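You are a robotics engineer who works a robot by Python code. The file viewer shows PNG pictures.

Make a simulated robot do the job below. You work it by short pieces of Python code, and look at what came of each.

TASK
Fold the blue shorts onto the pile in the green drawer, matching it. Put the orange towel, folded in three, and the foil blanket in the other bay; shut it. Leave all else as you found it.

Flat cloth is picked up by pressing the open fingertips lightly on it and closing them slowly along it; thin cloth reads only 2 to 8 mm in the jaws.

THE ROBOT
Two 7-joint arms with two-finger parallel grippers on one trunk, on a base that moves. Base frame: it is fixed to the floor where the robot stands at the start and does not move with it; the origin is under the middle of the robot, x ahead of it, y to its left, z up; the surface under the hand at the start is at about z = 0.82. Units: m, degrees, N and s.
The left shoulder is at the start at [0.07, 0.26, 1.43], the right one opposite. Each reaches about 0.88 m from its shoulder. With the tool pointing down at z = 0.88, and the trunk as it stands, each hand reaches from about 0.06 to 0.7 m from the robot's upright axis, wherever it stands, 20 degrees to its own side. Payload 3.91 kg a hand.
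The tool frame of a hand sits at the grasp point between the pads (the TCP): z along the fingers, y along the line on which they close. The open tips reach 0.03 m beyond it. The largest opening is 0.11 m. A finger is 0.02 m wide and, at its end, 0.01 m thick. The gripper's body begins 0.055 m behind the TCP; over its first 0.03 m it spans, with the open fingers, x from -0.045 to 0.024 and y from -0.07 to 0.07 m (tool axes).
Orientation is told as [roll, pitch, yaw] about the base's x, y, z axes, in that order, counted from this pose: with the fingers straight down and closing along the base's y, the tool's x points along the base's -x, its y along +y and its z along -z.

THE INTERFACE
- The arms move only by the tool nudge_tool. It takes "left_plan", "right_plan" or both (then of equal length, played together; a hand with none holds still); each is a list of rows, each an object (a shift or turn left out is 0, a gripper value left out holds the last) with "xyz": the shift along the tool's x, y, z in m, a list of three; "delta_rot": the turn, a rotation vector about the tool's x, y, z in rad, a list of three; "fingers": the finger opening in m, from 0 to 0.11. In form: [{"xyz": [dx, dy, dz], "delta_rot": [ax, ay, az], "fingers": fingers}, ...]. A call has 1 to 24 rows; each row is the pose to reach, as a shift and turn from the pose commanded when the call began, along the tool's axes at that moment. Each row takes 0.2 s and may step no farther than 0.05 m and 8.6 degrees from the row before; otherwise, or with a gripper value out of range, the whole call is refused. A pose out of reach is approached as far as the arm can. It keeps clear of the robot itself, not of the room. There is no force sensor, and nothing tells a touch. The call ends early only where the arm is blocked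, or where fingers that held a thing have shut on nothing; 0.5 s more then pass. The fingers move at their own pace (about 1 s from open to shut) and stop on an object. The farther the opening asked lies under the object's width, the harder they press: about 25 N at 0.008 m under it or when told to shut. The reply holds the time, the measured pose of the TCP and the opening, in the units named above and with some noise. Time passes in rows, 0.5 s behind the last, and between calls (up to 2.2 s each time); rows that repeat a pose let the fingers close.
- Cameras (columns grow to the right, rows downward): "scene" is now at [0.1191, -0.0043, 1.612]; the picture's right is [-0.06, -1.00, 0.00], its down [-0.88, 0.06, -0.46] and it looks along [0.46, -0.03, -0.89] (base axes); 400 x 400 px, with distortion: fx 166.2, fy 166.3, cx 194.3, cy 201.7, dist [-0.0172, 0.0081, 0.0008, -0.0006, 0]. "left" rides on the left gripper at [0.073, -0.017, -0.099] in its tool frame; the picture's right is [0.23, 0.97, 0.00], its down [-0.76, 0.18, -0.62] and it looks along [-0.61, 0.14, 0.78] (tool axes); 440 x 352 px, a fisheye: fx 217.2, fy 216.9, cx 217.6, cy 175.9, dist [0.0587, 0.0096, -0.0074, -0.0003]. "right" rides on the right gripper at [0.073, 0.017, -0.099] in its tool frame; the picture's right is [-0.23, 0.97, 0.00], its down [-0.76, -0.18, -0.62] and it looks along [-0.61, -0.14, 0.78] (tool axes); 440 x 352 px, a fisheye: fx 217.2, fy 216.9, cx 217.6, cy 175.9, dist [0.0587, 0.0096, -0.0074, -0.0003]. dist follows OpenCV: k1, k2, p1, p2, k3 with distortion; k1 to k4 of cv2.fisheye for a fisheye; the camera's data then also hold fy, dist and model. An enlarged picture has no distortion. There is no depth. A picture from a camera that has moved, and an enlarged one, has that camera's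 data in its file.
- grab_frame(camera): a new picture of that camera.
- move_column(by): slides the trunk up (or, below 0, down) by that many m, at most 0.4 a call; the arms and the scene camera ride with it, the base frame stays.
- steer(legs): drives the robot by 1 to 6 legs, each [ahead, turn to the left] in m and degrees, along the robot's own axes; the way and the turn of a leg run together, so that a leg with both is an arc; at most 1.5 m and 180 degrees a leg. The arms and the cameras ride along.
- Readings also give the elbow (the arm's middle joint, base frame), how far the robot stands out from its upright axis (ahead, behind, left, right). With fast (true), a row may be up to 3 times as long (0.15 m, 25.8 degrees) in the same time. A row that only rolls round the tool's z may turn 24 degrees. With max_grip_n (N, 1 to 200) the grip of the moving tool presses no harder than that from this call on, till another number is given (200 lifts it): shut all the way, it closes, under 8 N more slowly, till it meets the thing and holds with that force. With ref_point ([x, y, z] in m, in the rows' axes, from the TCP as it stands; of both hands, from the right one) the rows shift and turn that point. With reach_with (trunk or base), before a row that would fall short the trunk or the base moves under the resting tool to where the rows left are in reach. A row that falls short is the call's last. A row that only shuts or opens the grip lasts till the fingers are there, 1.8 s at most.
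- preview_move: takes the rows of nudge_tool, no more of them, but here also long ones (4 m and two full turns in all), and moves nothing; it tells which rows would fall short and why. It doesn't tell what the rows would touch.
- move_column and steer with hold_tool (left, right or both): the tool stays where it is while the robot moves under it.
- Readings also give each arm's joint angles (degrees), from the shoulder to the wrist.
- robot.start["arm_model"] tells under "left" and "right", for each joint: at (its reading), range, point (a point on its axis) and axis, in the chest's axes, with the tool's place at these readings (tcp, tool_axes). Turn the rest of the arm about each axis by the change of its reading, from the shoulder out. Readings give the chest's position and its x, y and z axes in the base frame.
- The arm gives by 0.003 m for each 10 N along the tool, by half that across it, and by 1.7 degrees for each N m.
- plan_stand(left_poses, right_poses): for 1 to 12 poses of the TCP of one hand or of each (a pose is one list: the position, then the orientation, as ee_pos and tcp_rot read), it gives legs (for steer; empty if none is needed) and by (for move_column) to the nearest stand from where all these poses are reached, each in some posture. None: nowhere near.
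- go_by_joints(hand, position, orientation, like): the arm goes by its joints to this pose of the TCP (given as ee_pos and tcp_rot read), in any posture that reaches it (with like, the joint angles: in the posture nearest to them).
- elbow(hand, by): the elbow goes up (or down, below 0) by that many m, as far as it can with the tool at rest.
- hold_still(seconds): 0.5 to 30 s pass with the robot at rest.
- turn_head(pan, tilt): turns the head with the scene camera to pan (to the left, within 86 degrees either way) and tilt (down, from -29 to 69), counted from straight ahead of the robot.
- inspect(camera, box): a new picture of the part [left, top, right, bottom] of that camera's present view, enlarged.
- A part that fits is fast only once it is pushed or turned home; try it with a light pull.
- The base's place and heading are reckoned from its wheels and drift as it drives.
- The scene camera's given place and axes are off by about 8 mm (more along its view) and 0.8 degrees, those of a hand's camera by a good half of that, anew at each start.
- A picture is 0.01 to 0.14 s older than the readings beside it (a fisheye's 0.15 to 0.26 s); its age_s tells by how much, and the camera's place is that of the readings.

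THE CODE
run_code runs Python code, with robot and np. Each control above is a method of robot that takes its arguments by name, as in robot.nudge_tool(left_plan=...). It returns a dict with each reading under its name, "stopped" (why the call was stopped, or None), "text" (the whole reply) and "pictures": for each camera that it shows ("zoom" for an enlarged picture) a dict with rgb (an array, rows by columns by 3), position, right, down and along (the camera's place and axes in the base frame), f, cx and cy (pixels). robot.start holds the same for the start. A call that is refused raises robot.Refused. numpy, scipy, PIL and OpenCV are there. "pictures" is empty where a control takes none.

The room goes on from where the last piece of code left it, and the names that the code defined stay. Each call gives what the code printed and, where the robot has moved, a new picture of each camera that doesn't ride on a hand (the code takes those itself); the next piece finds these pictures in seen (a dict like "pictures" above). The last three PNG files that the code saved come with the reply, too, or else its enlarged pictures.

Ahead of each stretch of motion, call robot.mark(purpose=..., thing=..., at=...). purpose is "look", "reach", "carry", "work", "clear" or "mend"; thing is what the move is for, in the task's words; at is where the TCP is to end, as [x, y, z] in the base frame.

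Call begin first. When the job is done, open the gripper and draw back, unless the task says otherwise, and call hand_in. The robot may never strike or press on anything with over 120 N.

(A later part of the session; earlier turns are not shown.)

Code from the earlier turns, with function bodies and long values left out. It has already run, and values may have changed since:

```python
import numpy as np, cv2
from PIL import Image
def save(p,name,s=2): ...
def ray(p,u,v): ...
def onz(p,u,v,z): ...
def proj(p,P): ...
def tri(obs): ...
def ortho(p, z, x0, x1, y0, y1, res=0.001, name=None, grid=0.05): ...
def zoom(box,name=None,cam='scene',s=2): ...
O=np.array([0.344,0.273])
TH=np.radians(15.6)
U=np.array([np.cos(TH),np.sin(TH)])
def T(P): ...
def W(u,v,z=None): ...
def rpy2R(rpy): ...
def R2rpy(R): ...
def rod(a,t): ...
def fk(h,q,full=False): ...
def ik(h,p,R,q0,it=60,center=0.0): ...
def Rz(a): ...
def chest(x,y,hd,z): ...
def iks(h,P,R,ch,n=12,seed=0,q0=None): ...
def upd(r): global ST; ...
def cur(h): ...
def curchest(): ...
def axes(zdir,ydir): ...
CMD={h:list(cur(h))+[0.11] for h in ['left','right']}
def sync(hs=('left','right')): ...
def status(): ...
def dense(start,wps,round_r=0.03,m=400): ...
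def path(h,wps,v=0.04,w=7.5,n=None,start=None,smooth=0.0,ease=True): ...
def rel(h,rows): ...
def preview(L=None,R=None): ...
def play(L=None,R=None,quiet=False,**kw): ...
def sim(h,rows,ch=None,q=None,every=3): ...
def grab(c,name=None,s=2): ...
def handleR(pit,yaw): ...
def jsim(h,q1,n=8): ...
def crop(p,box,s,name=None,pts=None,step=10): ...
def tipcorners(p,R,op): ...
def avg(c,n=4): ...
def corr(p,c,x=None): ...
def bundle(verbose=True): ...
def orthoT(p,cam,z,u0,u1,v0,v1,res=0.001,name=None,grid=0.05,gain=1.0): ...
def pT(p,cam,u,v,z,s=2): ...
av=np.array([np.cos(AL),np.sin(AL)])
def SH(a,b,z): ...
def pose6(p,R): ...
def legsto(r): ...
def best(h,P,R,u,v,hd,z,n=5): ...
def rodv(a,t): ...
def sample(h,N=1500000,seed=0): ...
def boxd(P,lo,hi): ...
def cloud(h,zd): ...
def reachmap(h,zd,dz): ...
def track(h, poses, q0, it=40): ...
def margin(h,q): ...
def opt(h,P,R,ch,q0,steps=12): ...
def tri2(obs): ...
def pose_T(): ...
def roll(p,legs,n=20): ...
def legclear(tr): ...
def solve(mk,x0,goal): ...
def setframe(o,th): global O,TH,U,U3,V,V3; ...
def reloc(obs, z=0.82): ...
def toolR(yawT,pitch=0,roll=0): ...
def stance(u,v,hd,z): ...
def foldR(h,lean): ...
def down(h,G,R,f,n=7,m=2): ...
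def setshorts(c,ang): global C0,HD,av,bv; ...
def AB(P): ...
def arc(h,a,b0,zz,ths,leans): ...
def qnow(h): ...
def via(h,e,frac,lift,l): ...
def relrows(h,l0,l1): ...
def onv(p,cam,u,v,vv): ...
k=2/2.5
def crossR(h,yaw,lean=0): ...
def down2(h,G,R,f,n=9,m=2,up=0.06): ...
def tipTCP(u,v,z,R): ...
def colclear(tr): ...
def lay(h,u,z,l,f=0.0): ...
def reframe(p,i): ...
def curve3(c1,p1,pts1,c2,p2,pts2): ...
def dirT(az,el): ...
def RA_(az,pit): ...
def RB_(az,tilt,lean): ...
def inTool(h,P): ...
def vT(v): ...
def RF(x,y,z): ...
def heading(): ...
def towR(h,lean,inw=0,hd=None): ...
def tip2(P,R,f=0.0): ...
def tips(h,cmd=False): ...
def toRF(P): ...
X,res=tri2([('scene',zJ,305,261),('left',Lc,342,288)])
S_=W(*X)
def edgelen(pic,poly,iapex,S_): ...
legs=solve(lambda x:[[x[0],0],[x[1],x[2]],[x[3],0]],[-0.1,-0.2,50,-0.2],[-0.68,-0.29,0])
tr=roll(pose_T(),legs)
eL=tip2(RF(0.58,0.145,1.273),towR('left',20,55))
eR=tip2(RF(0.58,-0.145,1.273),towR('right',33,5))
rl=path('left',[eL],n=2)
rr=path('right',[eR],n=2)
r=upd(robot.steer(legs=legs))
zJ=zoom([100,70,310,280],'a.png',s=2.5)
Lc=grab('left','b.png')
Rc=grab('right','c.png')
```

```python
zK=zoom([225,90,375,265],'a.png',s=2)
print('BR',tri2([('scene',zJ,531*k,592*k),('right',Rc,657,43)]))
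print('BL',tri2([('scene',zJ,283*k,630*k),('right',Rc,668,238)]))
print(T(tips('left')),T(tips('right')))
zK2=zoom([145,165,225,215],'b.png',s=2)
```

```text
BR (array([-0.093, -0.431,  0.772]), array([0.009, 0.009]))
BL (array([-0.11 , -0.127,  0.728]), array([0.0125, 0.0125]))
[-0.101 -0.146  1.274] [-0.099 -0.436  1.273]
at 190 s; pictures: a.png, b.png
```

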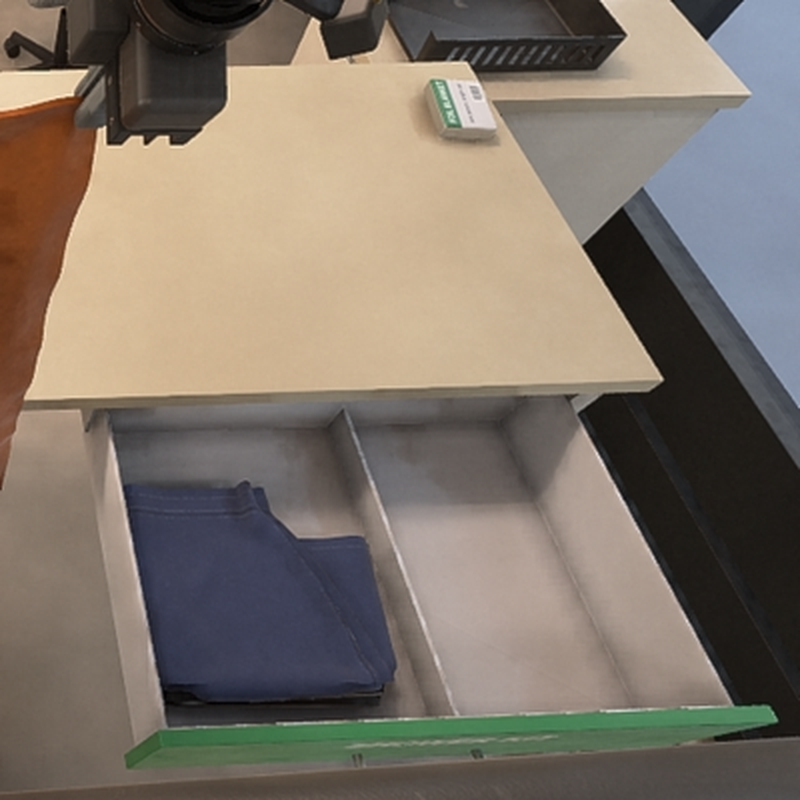

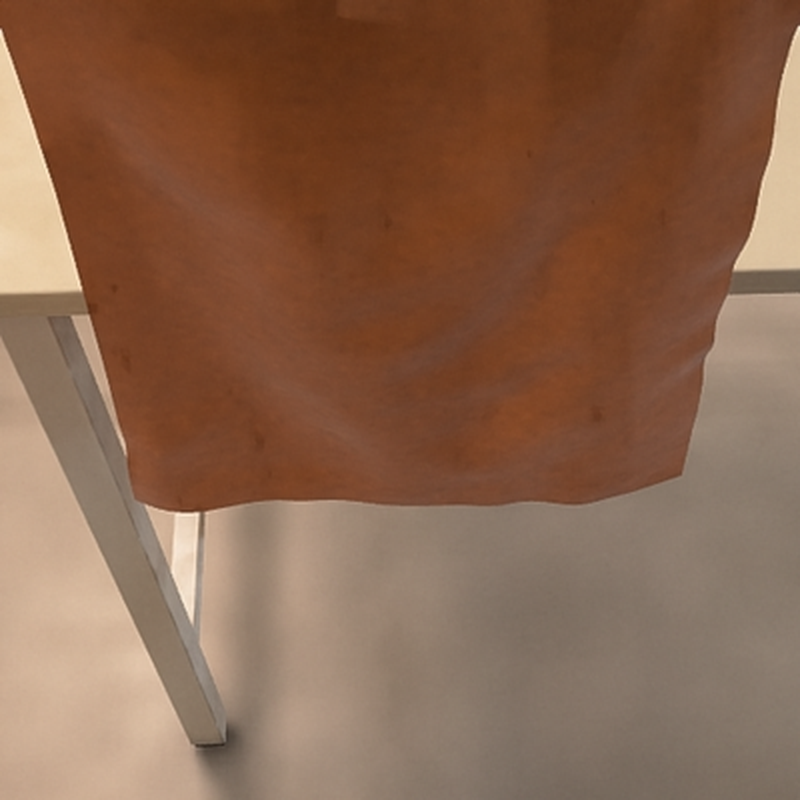

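```python
reloc([(zJ,'scene',179*k,524*k,'NL',1),(zK,'scene',663,379,'NR',1),(zK,'scene',469,62,'FR',0.5),(zJ,'scene',228*k,178*k,'FL',0.5)])
Rc=grab('right'); zK2=zoom([145,165,225,215],'b.png',s=2); zr2=zoom([270,10,370,150],'c.png',cam='right',s=2)
def ongu(p,cam,u,v,uu):
    o,d=ray(corr(p,cam),u/2,v/2); t=(uu-(o[:2]-O)@U)/(d[:2]@U); return T(o+t*d)
print(T(tips('left')),T(tips('right')))
```

```text
shift [ 0.0043 -0.0016] -0.85 res [ 0.0012 -0.      0.0015  0.0007 -0.0023 -0.0012 -0.0031 -0.0002]
robot [-0.679 -0.305  1.559]
[-0.102 -0.145  1.274] [-0.096 -0.435  1.273]
at 190 s; pictures: b.png, c.png
```

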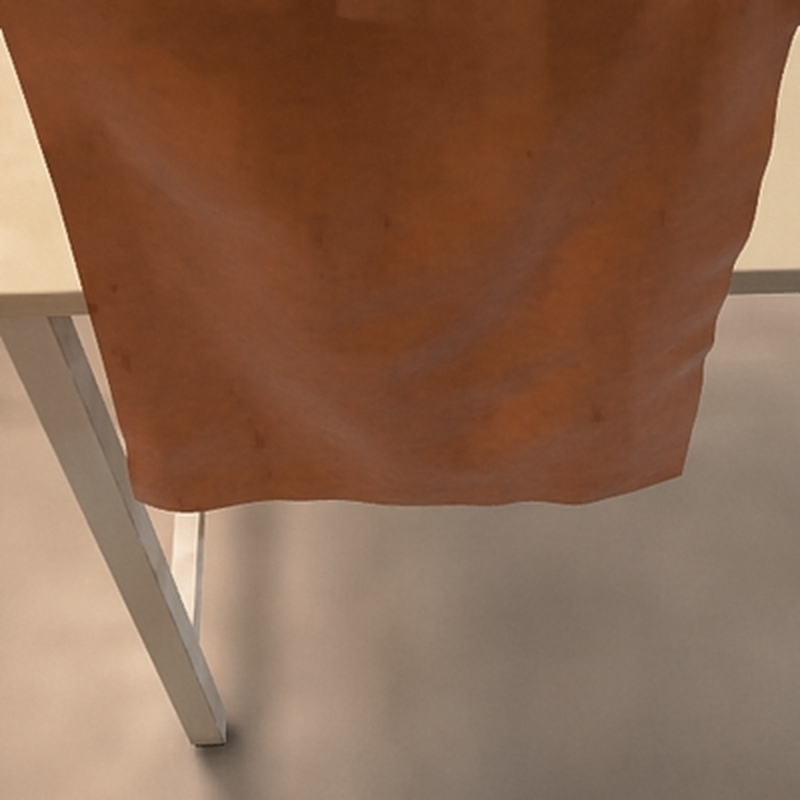

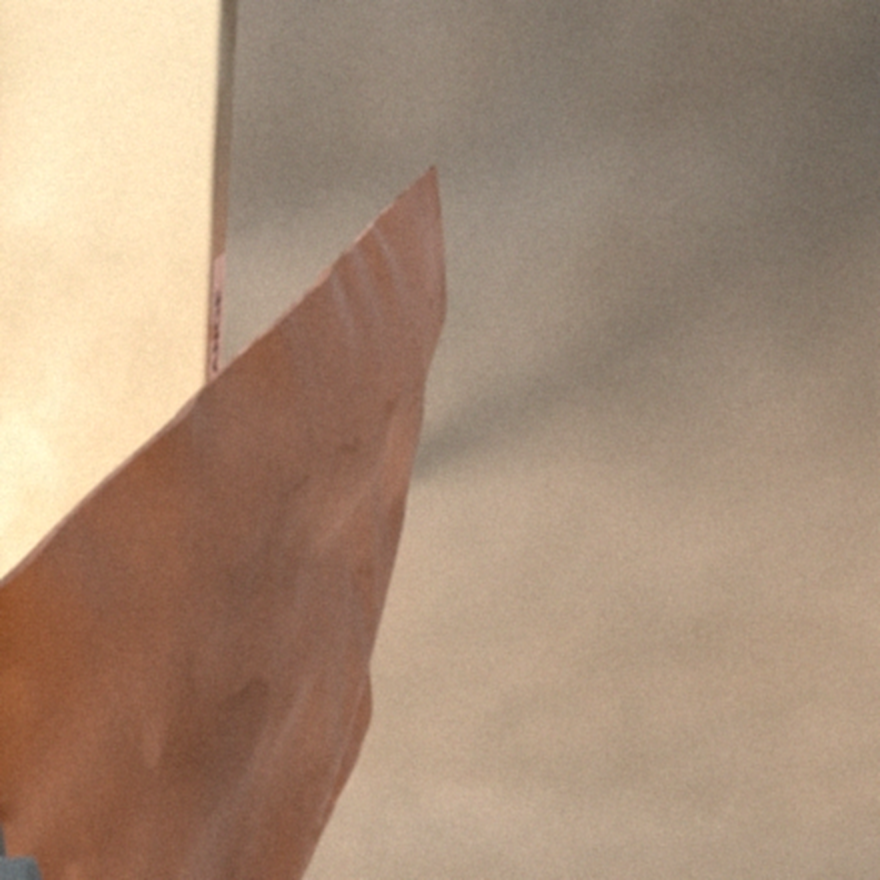

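```python
X,res=tri2([('scene',zK2,681,475),('right',zr2,434,166)]); print('BR',X,res)
for uu in (-0.09,-0.10,-0.11): print(uu,ongu(zK2,'scene',135,499,uu),ongu(zK2,'scene',400,503,uu),ongu(zK2,'scene',681,475,uu))
print('top corners',ongu(zJ,'scene',152*k,199*k,-0.105),ongu(zJ,'scene',612*k,198*k,-0.105))
```

```text
BR [-0.077 -0.436  0.716] [0.0007 0.0007]
-0.09 [-0.09  -0.112  0.733] [-0.09  -0.267  0.716] [-0.09  -0.433  0.739]
-0.1 [-0.1   -0.116  0.751] [-0.1   -0.267  0.735] [-0.1   -0.43   0.757]
-0.11 [-0.11  -0.12   0.769] [-0.11  -0.268  0.754] [-0.11  -0.427  0.775]
top corners [-0.105 -0.142  1.294] [-0.105 -0.421  1.288]
at 190 s; pictures: none, as the robot has not moved
```

```python
r=upd(robot.move_column(by=-0.148)); sync()
hd0=np.degrees(TH)
eL=tip2(RF(0.59,0.145,0.965),towR('left',10,50)); eR=tip2(RF(0.59,-0.145,0.965),towR('right',12,5))
rl=path('left',[eL],n=6); rr=path('right',[eR],n=6)
fl=tip2(RF(0.79,0.145,1.01),towR('left',48,45)); fr=tip2(RF(0.79,-0.145,1.01),towR('right',45,5))
gl=tip2(RF(0.53,0.145,0.848),towR('left',25,45)); gr=tip2(RF(0.53,-0.145,0.848),towR('right',30,5))
r=preview(L=[eL,fl,gl],R=[eR,fr,gr])
play(L=rl,R=rr,quiet=True)
legs=[[0.39,-1.5]]; tr=roll(pose_T(),legs); print(tr[-1],legclear(tr),colclear(tr))
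r=upd(robot.steer(legs=legs)); sync(); status(); print(pose_T())
zJ=zoom([100,90,300,275],'a.png',s=2.5); Lc=grab('left','b.png'); Rc=grab('right','c.png')
```

```text
every row is in reach
[-0.28907702 -0.3002182  -0.04097144] 0.111 (np.float64(0.149), np.float64(0.351))
left T [ 0.3   -0.126  0.984] W [0.719 0.202 0.984] rpy [15.6, -49.0, -84.6] open 0.0029 err [0. 0. 0.] 0.0 q [84.2, 43.1, -106.3, 90.1, -26.0, 23.3, 49.8] elbT [0.077 0.202 1.241]
right T [ 0.299 -0.441  0.995] W [ 0.81  -0.099  0.995] rpy [-12.3, -4.9, 108.3] open 0.0035 err [0. 0. 0.] 0.0 q [101.5, 20.2, -116.0, 95.5, -59.0, -1.8, 74.6] elbT [ 0.148 -0.66   1.34 ]
base [0.2122, -0.1324, 17.2] [-0.283 -0.298] chest z 1.2802 out [0.64, 0.28, 0.58, 0.44] t 197.3 stopped None
[-0.28261795 -0.29846966  0.25902856]
at 199 s; pictures: scene, a.png, b.png, c.png
```

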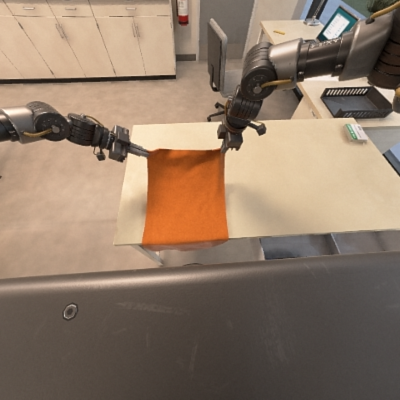

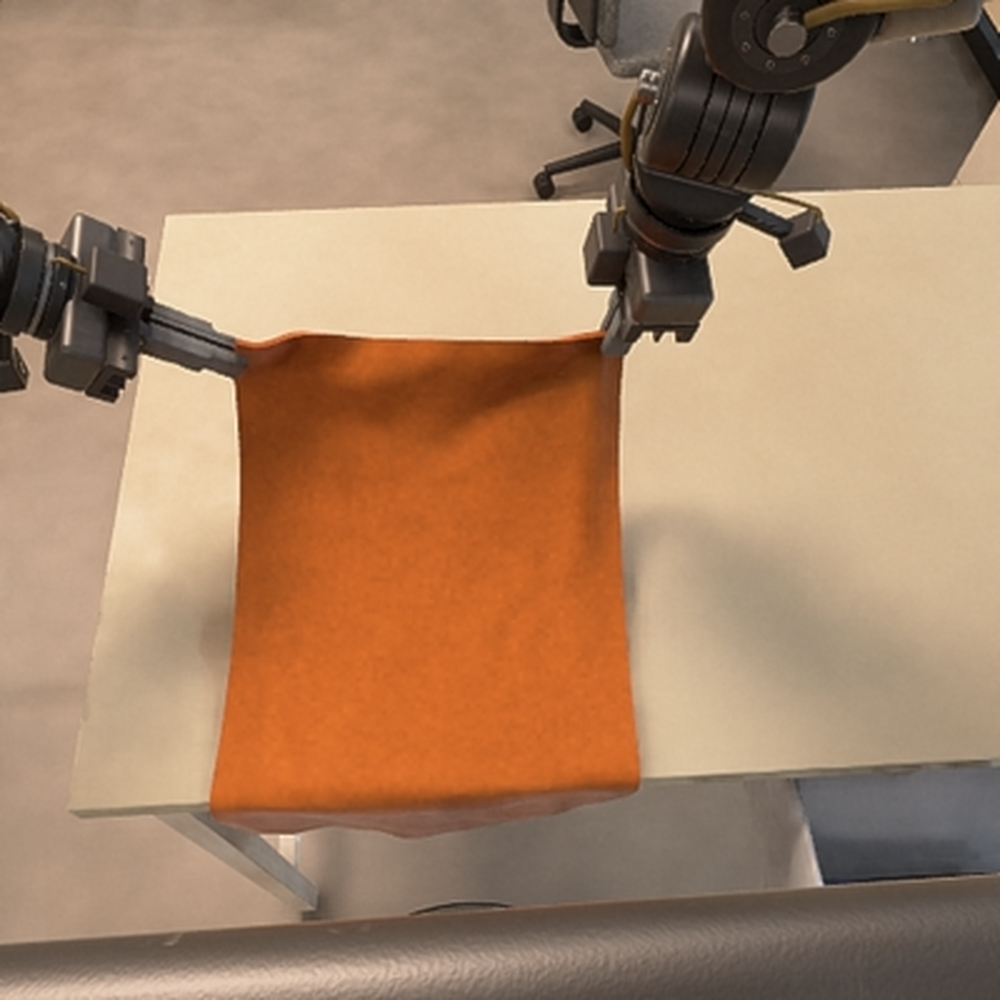

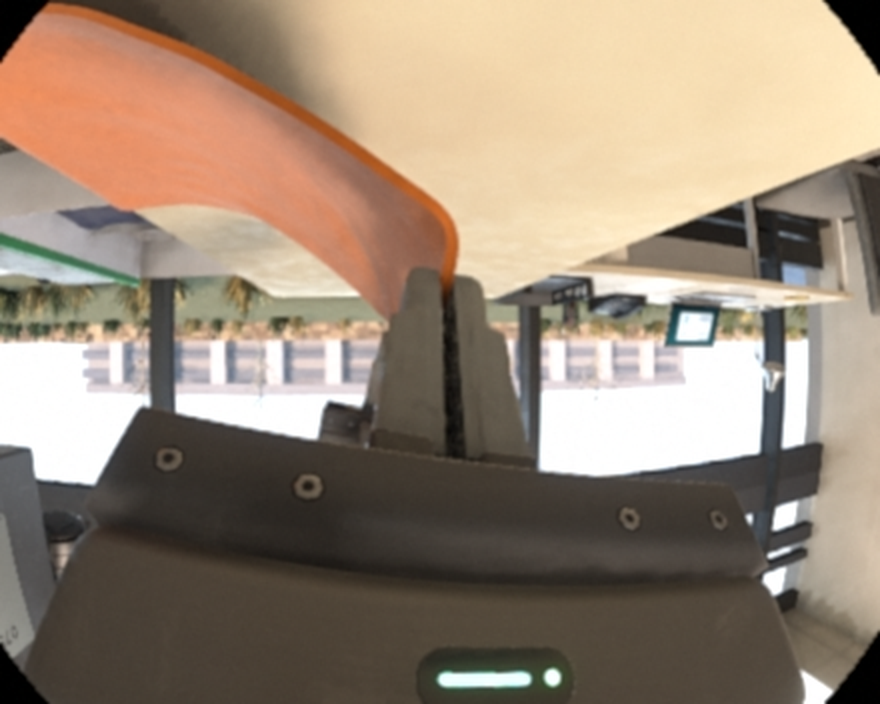

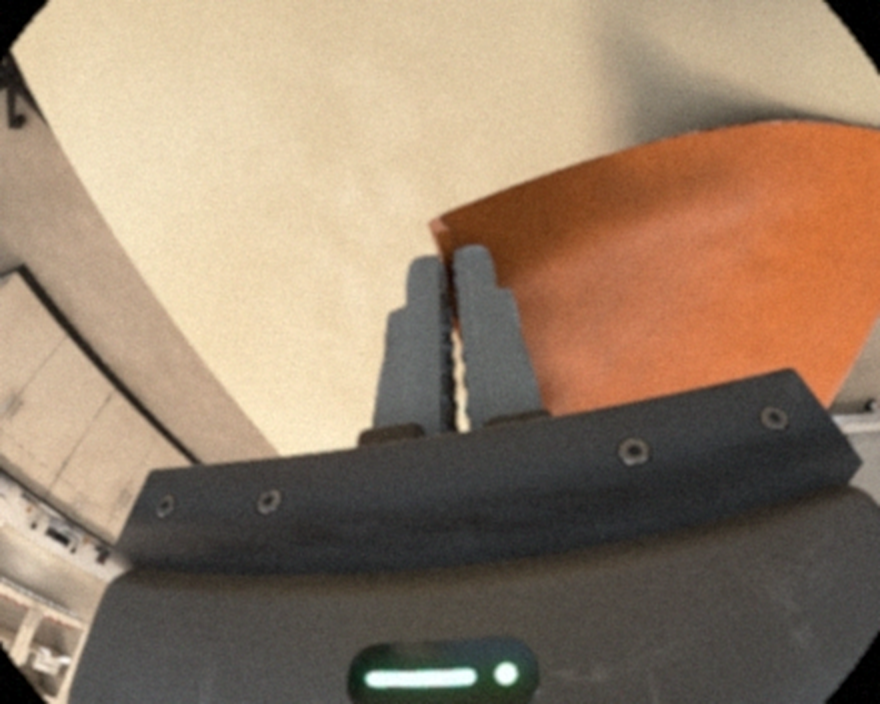

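```python
reloc([(zJ,'scene',68*k,808*k,'NL',1),(zJ,'scene',165*k,215*k,'FL',0.7),(zJ,'scene',995*k,759*k,(-0.004,None),1),(zJ,'scene',995*k,184*k,(0.666,None),0.5)])
hd0=np.degrees(TH)
print(T(tips('left')),T(tips('right')))
vl=T(tips('left'))[1]; vr=vl-0.29
def TW(h,u,z,lean,inw,f=0.0,dv=0.0): return tip2(W(u,(vl if h=='left' else vr)+dv,z),towR(h,lean,inw,hd0),f)
rl=path('left',[TW('left',0.50,1.01,46,46)],n=11); rr=path('right',[TW('right',0.50,1.01,44,5)],n=11)
r=preview(L=rl,R=rr)
if 'every row' in r['text']:
    play(L=rl,R=rr)
    zJ=zoom([100,90,300,275],'a.png',s=2.5); Rc=grab('right','c.png')
    orthoT(zJ,'scene',0.825,-0.06,0.5,-0.56,0.02,res=0.0007,name='b.png')
```

```text
shift [0.0037 0.0001] 0.02 res [ 0.0026 -0.0004 -0.0033  0.0005 -0.     -0.0005]
robot [-0.286 -0.297  0.239]
[ 0.299 -0.148  0.965] [ 0.301 -0.437  0.966]
every row is in reach
left T [ 0.487 -0.127  1.023] W [0.902 0.256 1.023] rpy [56.0, -30.2, -109.4] open 0.0026 err [ 1.6  0.2 -1.5] 0.4 q [82.6, 28.2, -105.3, 56.9, -10.4, 24.1, 26.5] elbT [0.124 0.119 1.227]
right T [ 0.481 -0.441  1.03 ] W [ 0.988 -0.046  1.03 ] rpy [-43.8, -3.5, 110.5] open 0.0035 err [ 1.6  0.5 -1.1] 0.3 q [97.6, 15.3, -119.0, 71.1, -38.7, -18.9, 54.5] elbT [ 0.155 -0.628  1.315]
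base [0.2123, -0.1323, 17.2] [-0.286 -0.297] chest z 1.2803 out [0.8, 0.28, 0.49, 0.42] t 205.0 stopped None
at 205 s; pictures: scene, a.png, c.png, b.png
```

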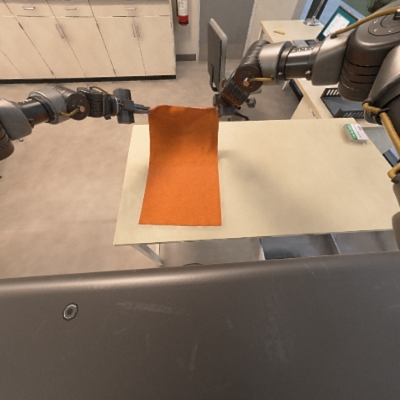

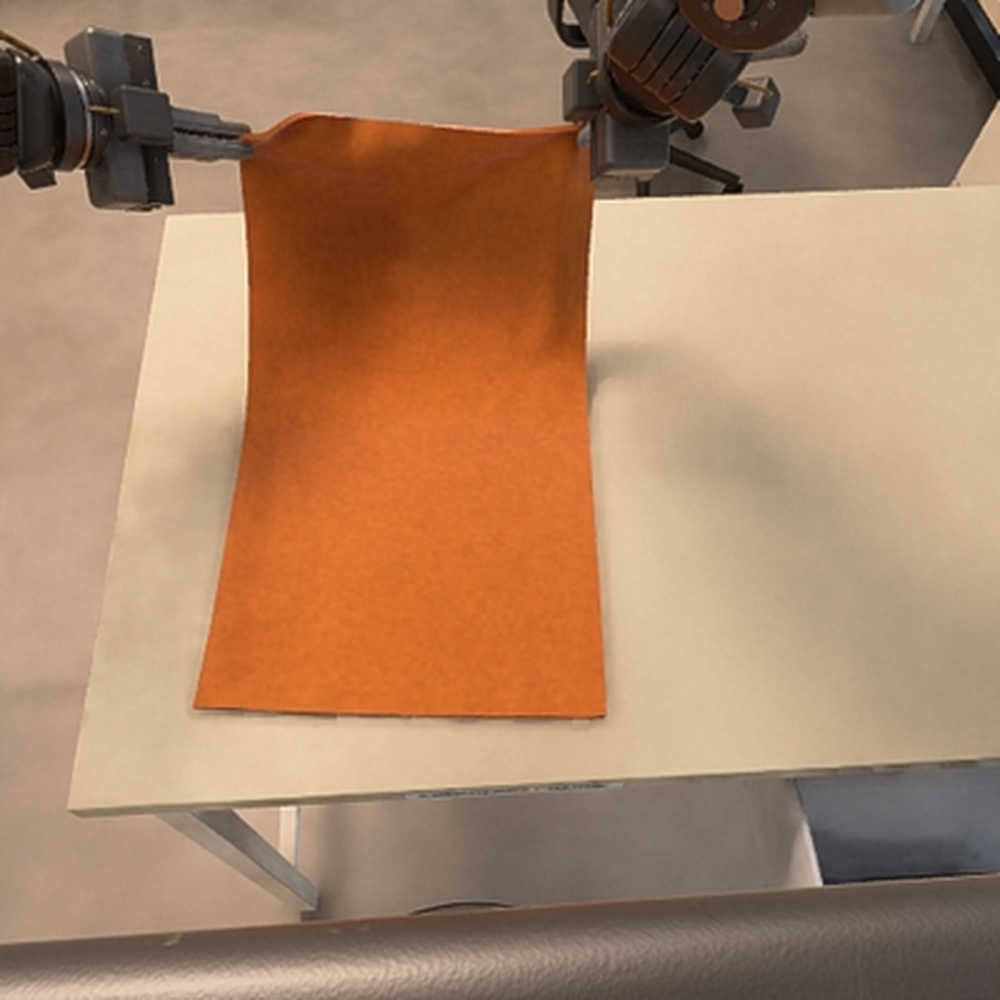

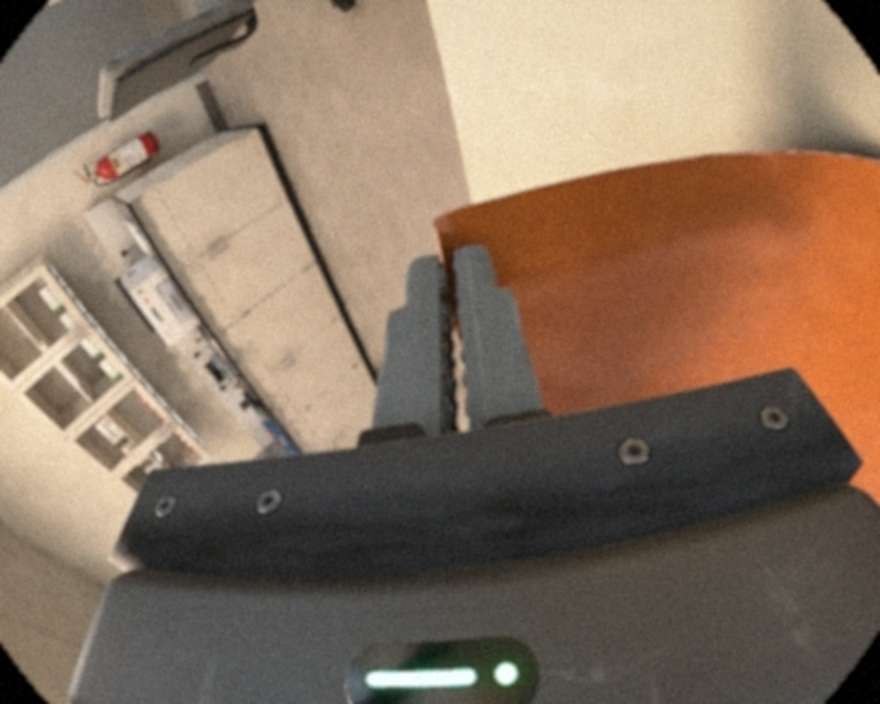

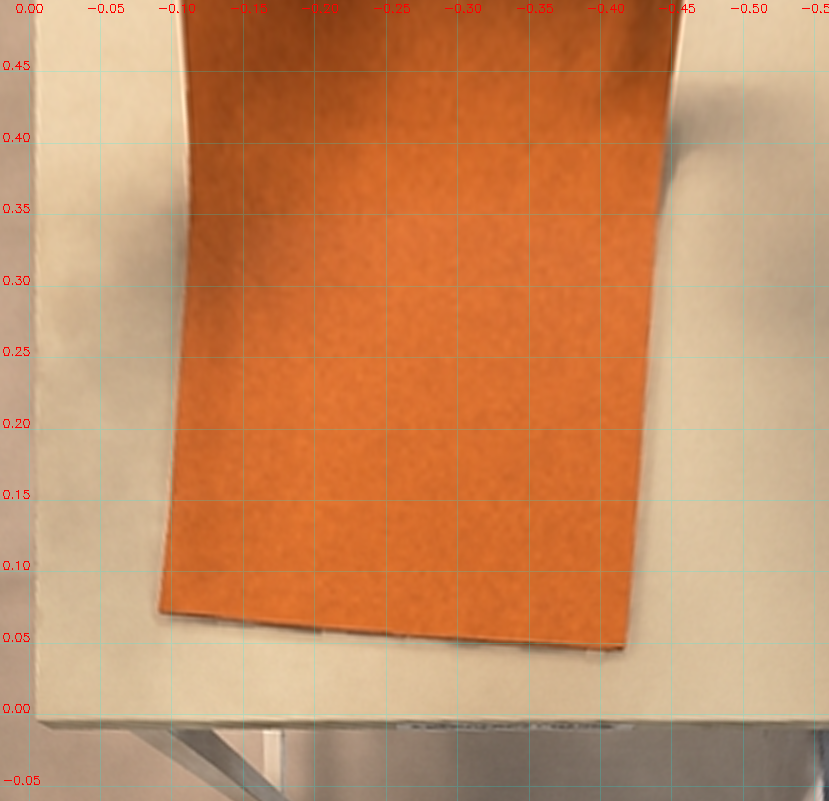

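```python
setshorts([0.057,-0.254],-4.4); hd1=np.degrees(TH)-4.4
def TT(h,a,z,lean,inw,f=0.0,db=0.0): return tip2(SH(a,(0.1445+db if h=='left' else -0.1445-db),z),towR(h,lean,inw,hd1),f)
print(AB(tips('left')),AB(tips('right')))
keys=[(0.385,1.0,44),(0.31,0.95,40),(0.252,0.887,32),(0.22,0.848,27)]
rl=path('left',[TT('left',a,z,l-2,46) for a,z,l in keys],n=13,smooth=0.5); rr=path('right',[TT('right',a,z,l+3,5) for a,z,l in keys],n=13,smooth=0.5)
print([round(float(np.linalg.norm(a[0]+0.03*a[1][:,2]-b[0]-0.03*b[1][:,2])),3) for a,b in zip(rl,rr)])
r=preview(L=rl,R=rr)
if 'every row' in r['text']:
    play(L=rl,R=rr)
    zJ=zoom([120,130,260,245],'a.png',s=2.5); Rc=grab('right','c.png')
    orthoT(zJ,'scene',0.83,0.0,0.52,-0.56,0.02,res=0.0007,name='b.png')
```

```text
[0.436 0.14  1.009] [ 0.458 -0.149  1.009]
[0.29, 0.291, 0.29, 0.29, 0.29, 0.289, 0.289, 0.289, 0.289, 0.289, 0.289, 0.289, 0.289]
every row is in reach
left T [ 0.282 -0.105  0.866] W [0.699 0.218 0.866] rpy [33.8, -40.4, -100.8] open 0.0026 err [ 1.3  0.3 -1.2] 0.4 q [71.8, 43.0, -111.3, 86.1, -11.4, 15.0, 28.5] elbT [0.057 0.203 1.176]
right T [ 0.251 -0.416  0.872] W [ 0.761 -0.089  0.872] rpy [-29.8, -4.2, 105.0] open 0.0035 err [ 0.9  0.7 -1.4] 0.3 q [85.8, 15.8, -121.6, 104.3, -53.2, -41.3, 87.2] elbT [ 0.153 -0.632  1.236]
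base [0.2123, -0.1323, 17.2] [-0.286 -0.297] chest z 1.2794 out [0.62, 0.28, 0.58, 0.41] t 208.7 stopped None
at 209 s; pictures: scene, a.png, c.png, b.png
```

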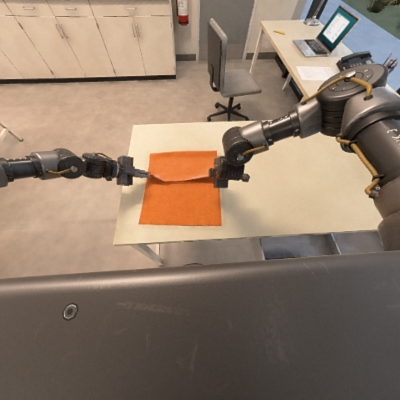

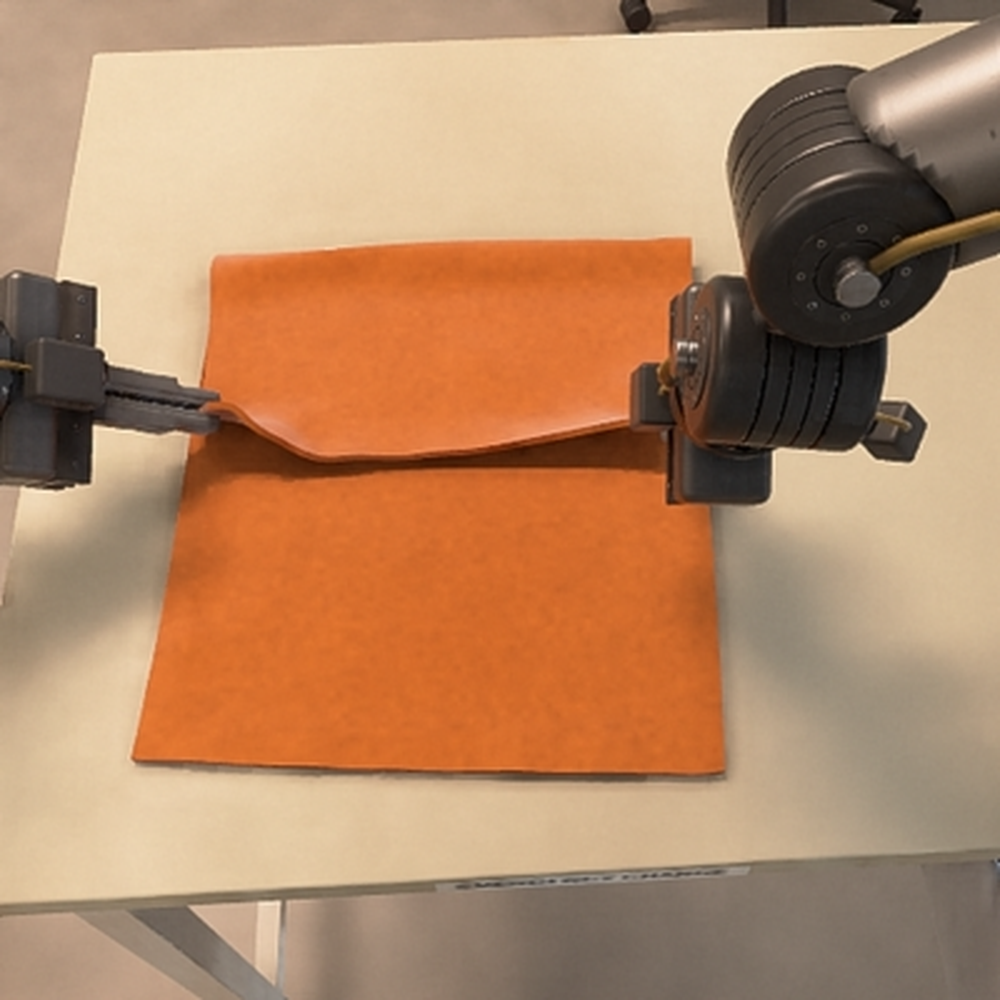

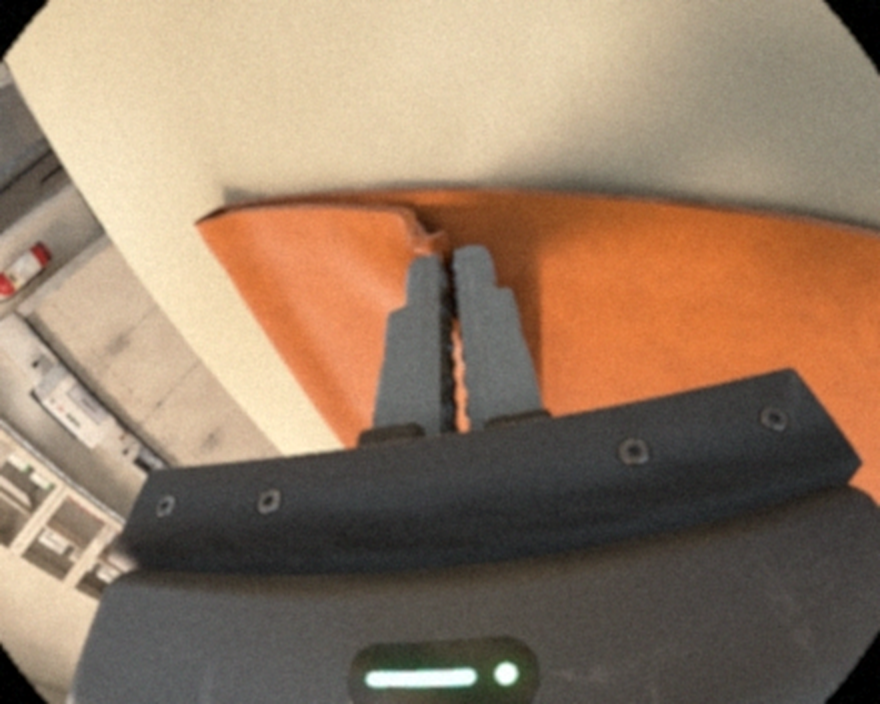

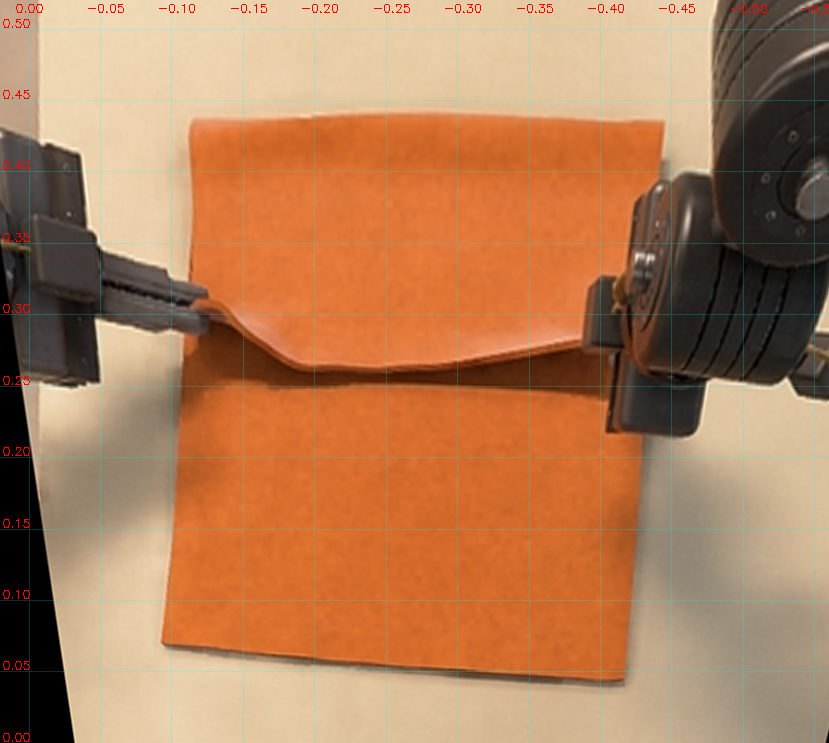

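```python
def relT(h,lean,inw):
    p,R,_=CMD[h]; z=R[:,2]; A3=np.r_[W(*av)-O,0]
    return [[p,R,0.018],[p-0.004*z-0.004*A3,R,0.032],[p-0.018*z-0.010*A3+[0,0,0.003],R,0.04],[p-0.036*z-0.014*A3+[0,0,0.012],R,0.045]]
rl=relT('left',25,46); rr=relT('right',30,5)
def cornerR(h,tilt=4,lean=0):  # far (inner) finger a little higher
    return towR(h,tilt+lean,0,hd1)
hl=[SH(0.03,0.145,0.935),cornerR('left'),0.05]; hr=[SH(0.03,-0.145,0.935),cornerR('right'),0.05]
ml=[SH(0.15,0.18,0.945),towR('left',17,30,hd1),0.05]; mr=[SH(0.14,-0.15,0.945),towR('right',18,3,hd1),0.05]
rl+=path('left',[ml,hl],start=rl[-1],n=9,smooth=1); rr+=path('right',[mr,hr],start=rr[-1],n=9,smooth=1)
r=preview(L=rl,R=rr)
if 'every row' in r['text']:
    robot.mark(purpose='clear',thing='orange towel',at=[float(a) for a in rr[3][0]])
    play(L=rl[:4],R=rr[:4],quiet=True)
    robot.mark(purpose='reach',thing='orange towel',at=[float(a) for a in SH(0.0,-0.143,0.853)])
    play(L=rl[4:],R=rr[4:])
    zJ=zoom([120,130,260,245],'a.png',s=2.5); Rc=avg('right',2); Lc=avg('left',2); save(Rc,'c.png'); save(Lc,'b.png')
```

```text
every row is in reach
left T [ 0.1   -0.112  0.934] W [0.527 0.158 0.934] rpy [4.0, 0.1, -77.3] open 0.0493 err [ 1.6  0.7 -0.7] 0.2 q [97.1, 22.8, -121.7, 129.8, -63.7, -16.6, 97.7] elbT [0.138 0.088 1.309]
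right T [ 0.077 -0.401  0.934] W [ 0.59  -0.126  0.934] rpy [-4.0, 0.0, 102.5] open 0.0491 err [ 1.2  0.1 -0.6] 0.1 q [93.3, 9.5, -115.0, 128.6, -70.6, -15.7, 121.3] elbT [ 0.162 -0.589  1.29 ]
base [0.2123, -0.1323, 17.2] [-0.286 -0.297] chest z 1.2805 out [0.52, 0.28, 0.46, 0.38] t 213.1 stopped None
at 213 s; pictures: scene, a.png, c.png, b.png
```

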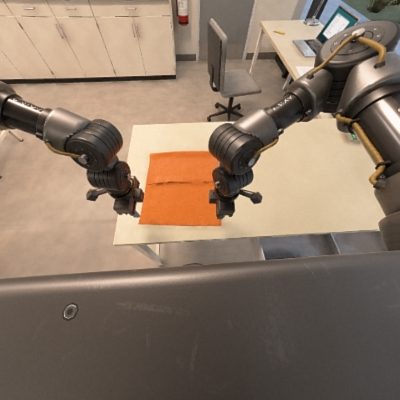

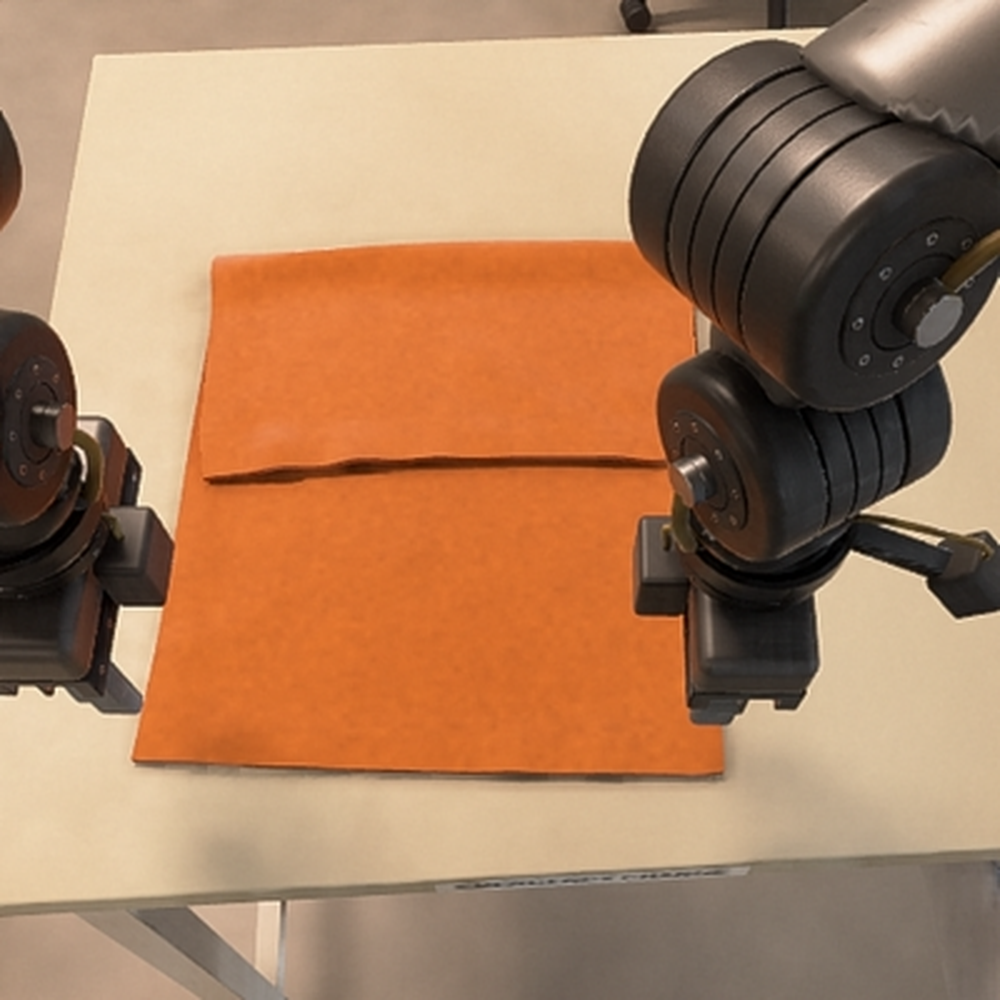

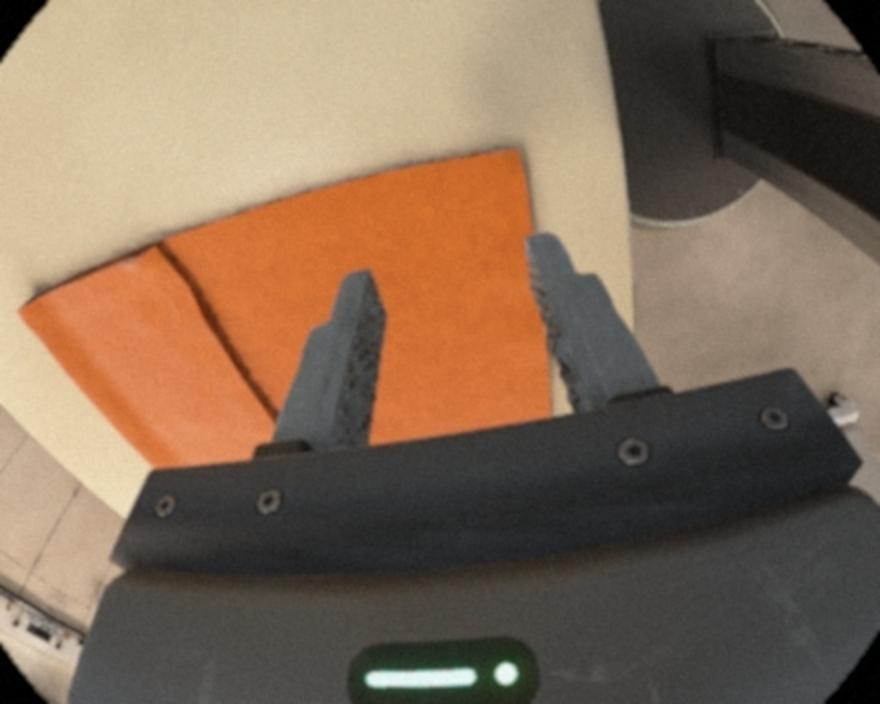

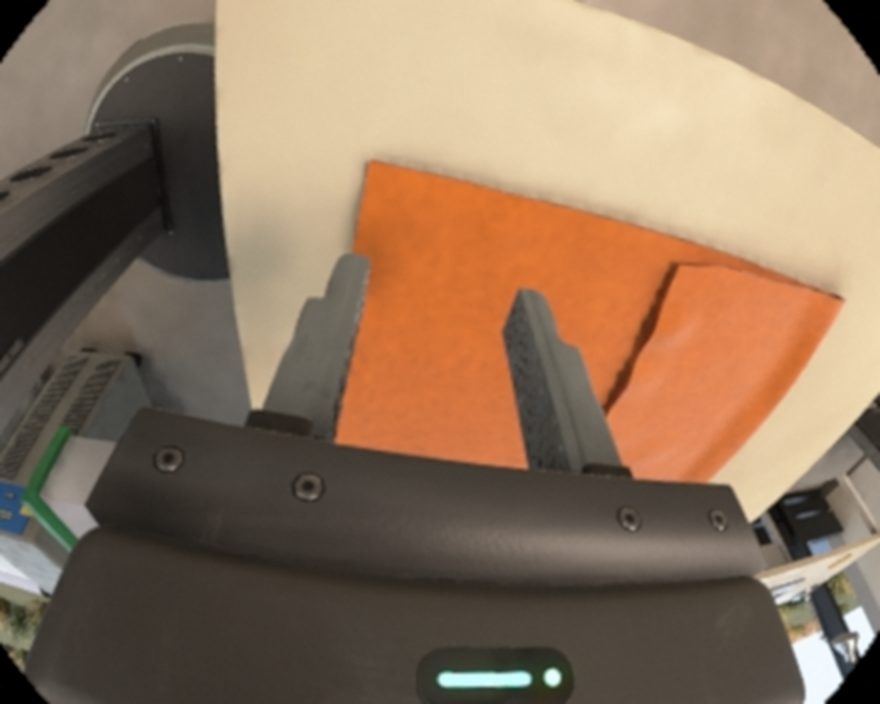

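```python
def tA(obs):
    X,res=tri2(obs); return AB(W(*X)),X,res
print('NLc',tA([('scene',zJ,133*k,759*k),('left',Lc,369,160)]))
print('NRc',tA([('scene',zJ,723*k,772*k),('right',Rc,521,149)]))
print('flapL',tA([('scene',zJ,204*k,477*k),('left',Lc,677,266)]))
print('flapR',AB(W(*pT(Rc,'right',156,245,0.832))))
print('foldL',tA([('scene',zJ,213*k,258*k),('left',Lc,843,299)]))
print('foldR',AB(W(*pT(Rc,'right',20,312,0.833))),'fold mid',AB(W(*pT(zJ,'scene',450*k,242*k,0.838))),'flap mid',AB(W(*pT(zJ,'scene',450*k,457*k,0.832))))
cL=pT(Lc,'left',369,160,0.825); cR=pT(Rc,'right',521,149,0.825); print(cL,cR)
def cornerT(h,c,az):
    s=1 if h=='left' else -1
    R=towR(h,4,0,np.degrees(TH)+az); a_=np.array([np.cos(np.radians(az)),np.sin(np.radians(az))]); b_=np.array([-a_[1],a_[0]])
    return tip2(W(*(c[:2]+0.007*a_-s*0.021*b_),0.8215),R,0.05)
gl=cornerT('left',cL,-5.5); gr=cornerT('right',cR,-3.5)
rl=path('left',[(gl[0]+[0,0,0.014],gl[1],0.05)],n=4); rl+=path('left',[gl],start=rl[-1],n=2,ease=False)
rr=path('right',[(gr[0]+[0,0,0.014],gr[1],0.05)],n=4); rr+=path('right',[gr],start=rr[-1],n=2,ease=False)
r=preview(L=rl,R=rr)
if 'every row' in r['text']:
    play(L=rl,R=rr)
    a=zoom([150,70,310,220],cam='left'); b=zoom([150,70,310,220],cam='right')
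    Image.fromarray(np.hstack([a['rgb'],b['rgb']])).resize((1200,600),Image.LANCZOS).save('a.png')
```

```text
NLc (array([0.002, 0.164, 0.823]), array([ 0.072, -0.091,  0.823]), array([0.0013, 0.0013]))
NRc (array([ 0.002, -0.163,  0.826]), array([ 0.046, -0.417,  0.826]), array([0.0002, 0.0002]))
flapL (array([0.186, 0.15 , 0.827]), array([ 0.254, -0.119,  0.827]), array([0.0016, 0.0016]))
flapR [ 0.206 -0.165  0.832]
foldL (array([0.368, 0.169, 0.825]), array([ 0.437, -0.114,  0.825]), array([0.0023, 0.0023]))
foldR [ 0.382 -0.158  0.833] fold mid [0.377 0.005 0.838] flap mid [ 0.202 -0.004  0.832]
[ 0.071 -0.089  0.825] [ 0.046 -0.416  0.825]
every row is in reach
left T [ 0.075 -0.11   0.852] W [0.503 0.152 0.852] rpy [3.9, 0.2, -78.4] open 0.0493 err [1.  0.7 0.9] 0.3 q [84.7, 22.0, -125.2, 124.4, -60.9, -28.1, 91.9] elbT [0.137 0.084 1.229]
right T [ 0.053 -0.395  0.852] W [ 0.565 -0.126  0.852] rpy [-4.0, 0.0, 103.5] open 0.0491 err [0.6 1.  0.9] 0.0 q [82.1, 6.7, -121.3, 121.9, -67.8, -26.8, 117.0] elbT [ 0.157 -0.571  1.213]
base [0.2123, -0.1323, 17.2] [-0.286 -0.297] chest z 1.2805 out [0.52, 0.28, 0.45, 0.36] t 214.7 stopped None
at 215 s; pictures: scene, a.png
```

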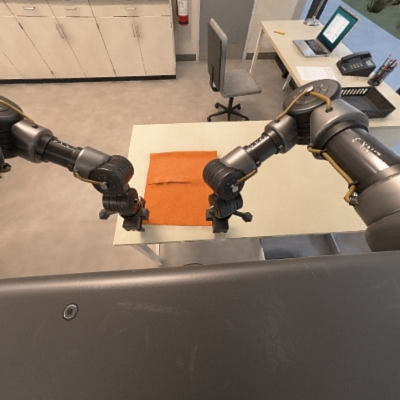

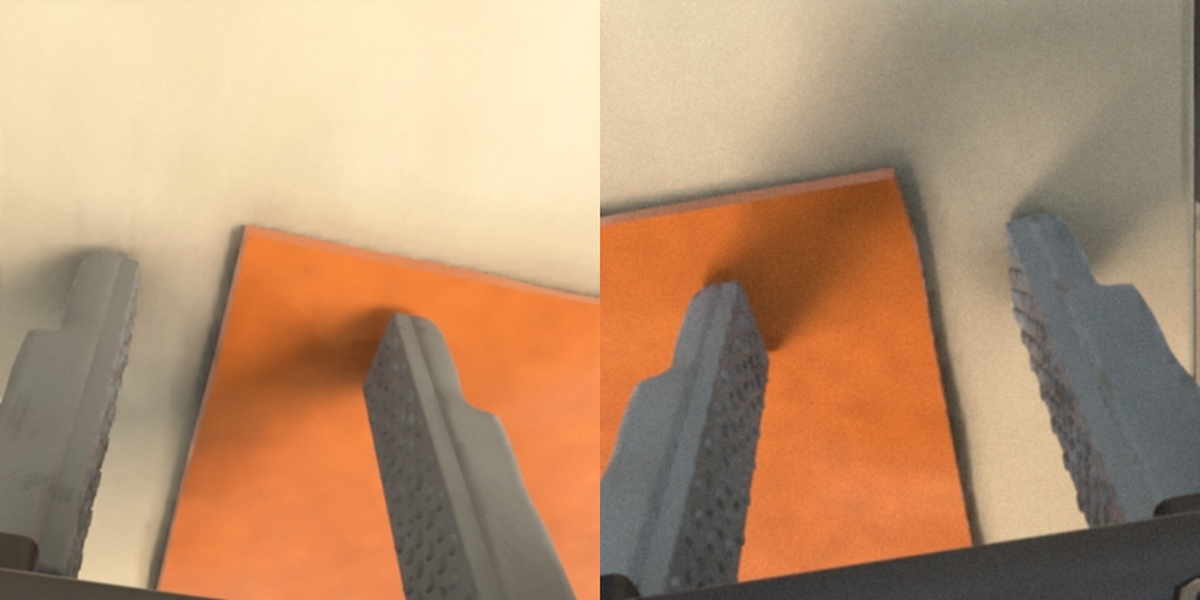

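```python
gl[0]=gl[0]-[0,0,0.0018]; gr[0]=gr[0]-[0,0,0.0018]
fs=[0.05,0.043,0.036,0.029,0.022,0.016,0.012,0.0,0.0]
play(L=[[gl[0],gl[1],f] for f in fs],R=[[gr[0],gr[1],f] for f in fs])
a=zoom([150,70,310,220],cam='left'); b=zoom([150,70,310,220],cam='right')
Image.fromarray(np.hstack([a['rgb'],b['rgb']])).resize((1200,600),Image.LANCZOS).save('a.png')
zJ=zoom([120,130,260,245],'b.png',s=2.5)
```

```text
left T [ 0.076 -0.111  0.853] W [0.504 0.151 0.853] rpy [4.2, -0.2, -78.8] open 0.0064 err [ 2.  -0.5  3.3] 0.4 q [84.6, 22.3, -125.0, 124.3, -60.5, -28.3, 91.1] elbT [0.137 0.086 1.229]
right T [ 0.053 -0.395  0.853] W [ 0.566 -0.127  0.853] rpy [-4.3, -0.2, 103.7] open 0.0033 err [0.9 0.8 3.3] 0.4 q [82.1, 6.8, -121.2, 122.0, -67.8, -27.2, 116.8] elbT [ 0.158 -0.572  1.212]
base [0.2123, -0.1323, 17.2] [-0.286 -0.297] chest z 1.2804 out [0.52, 0.28, 0.46, 0.36] t 222.0 stopped None
at 222 s; pictures: scene, a.png, b.png
```

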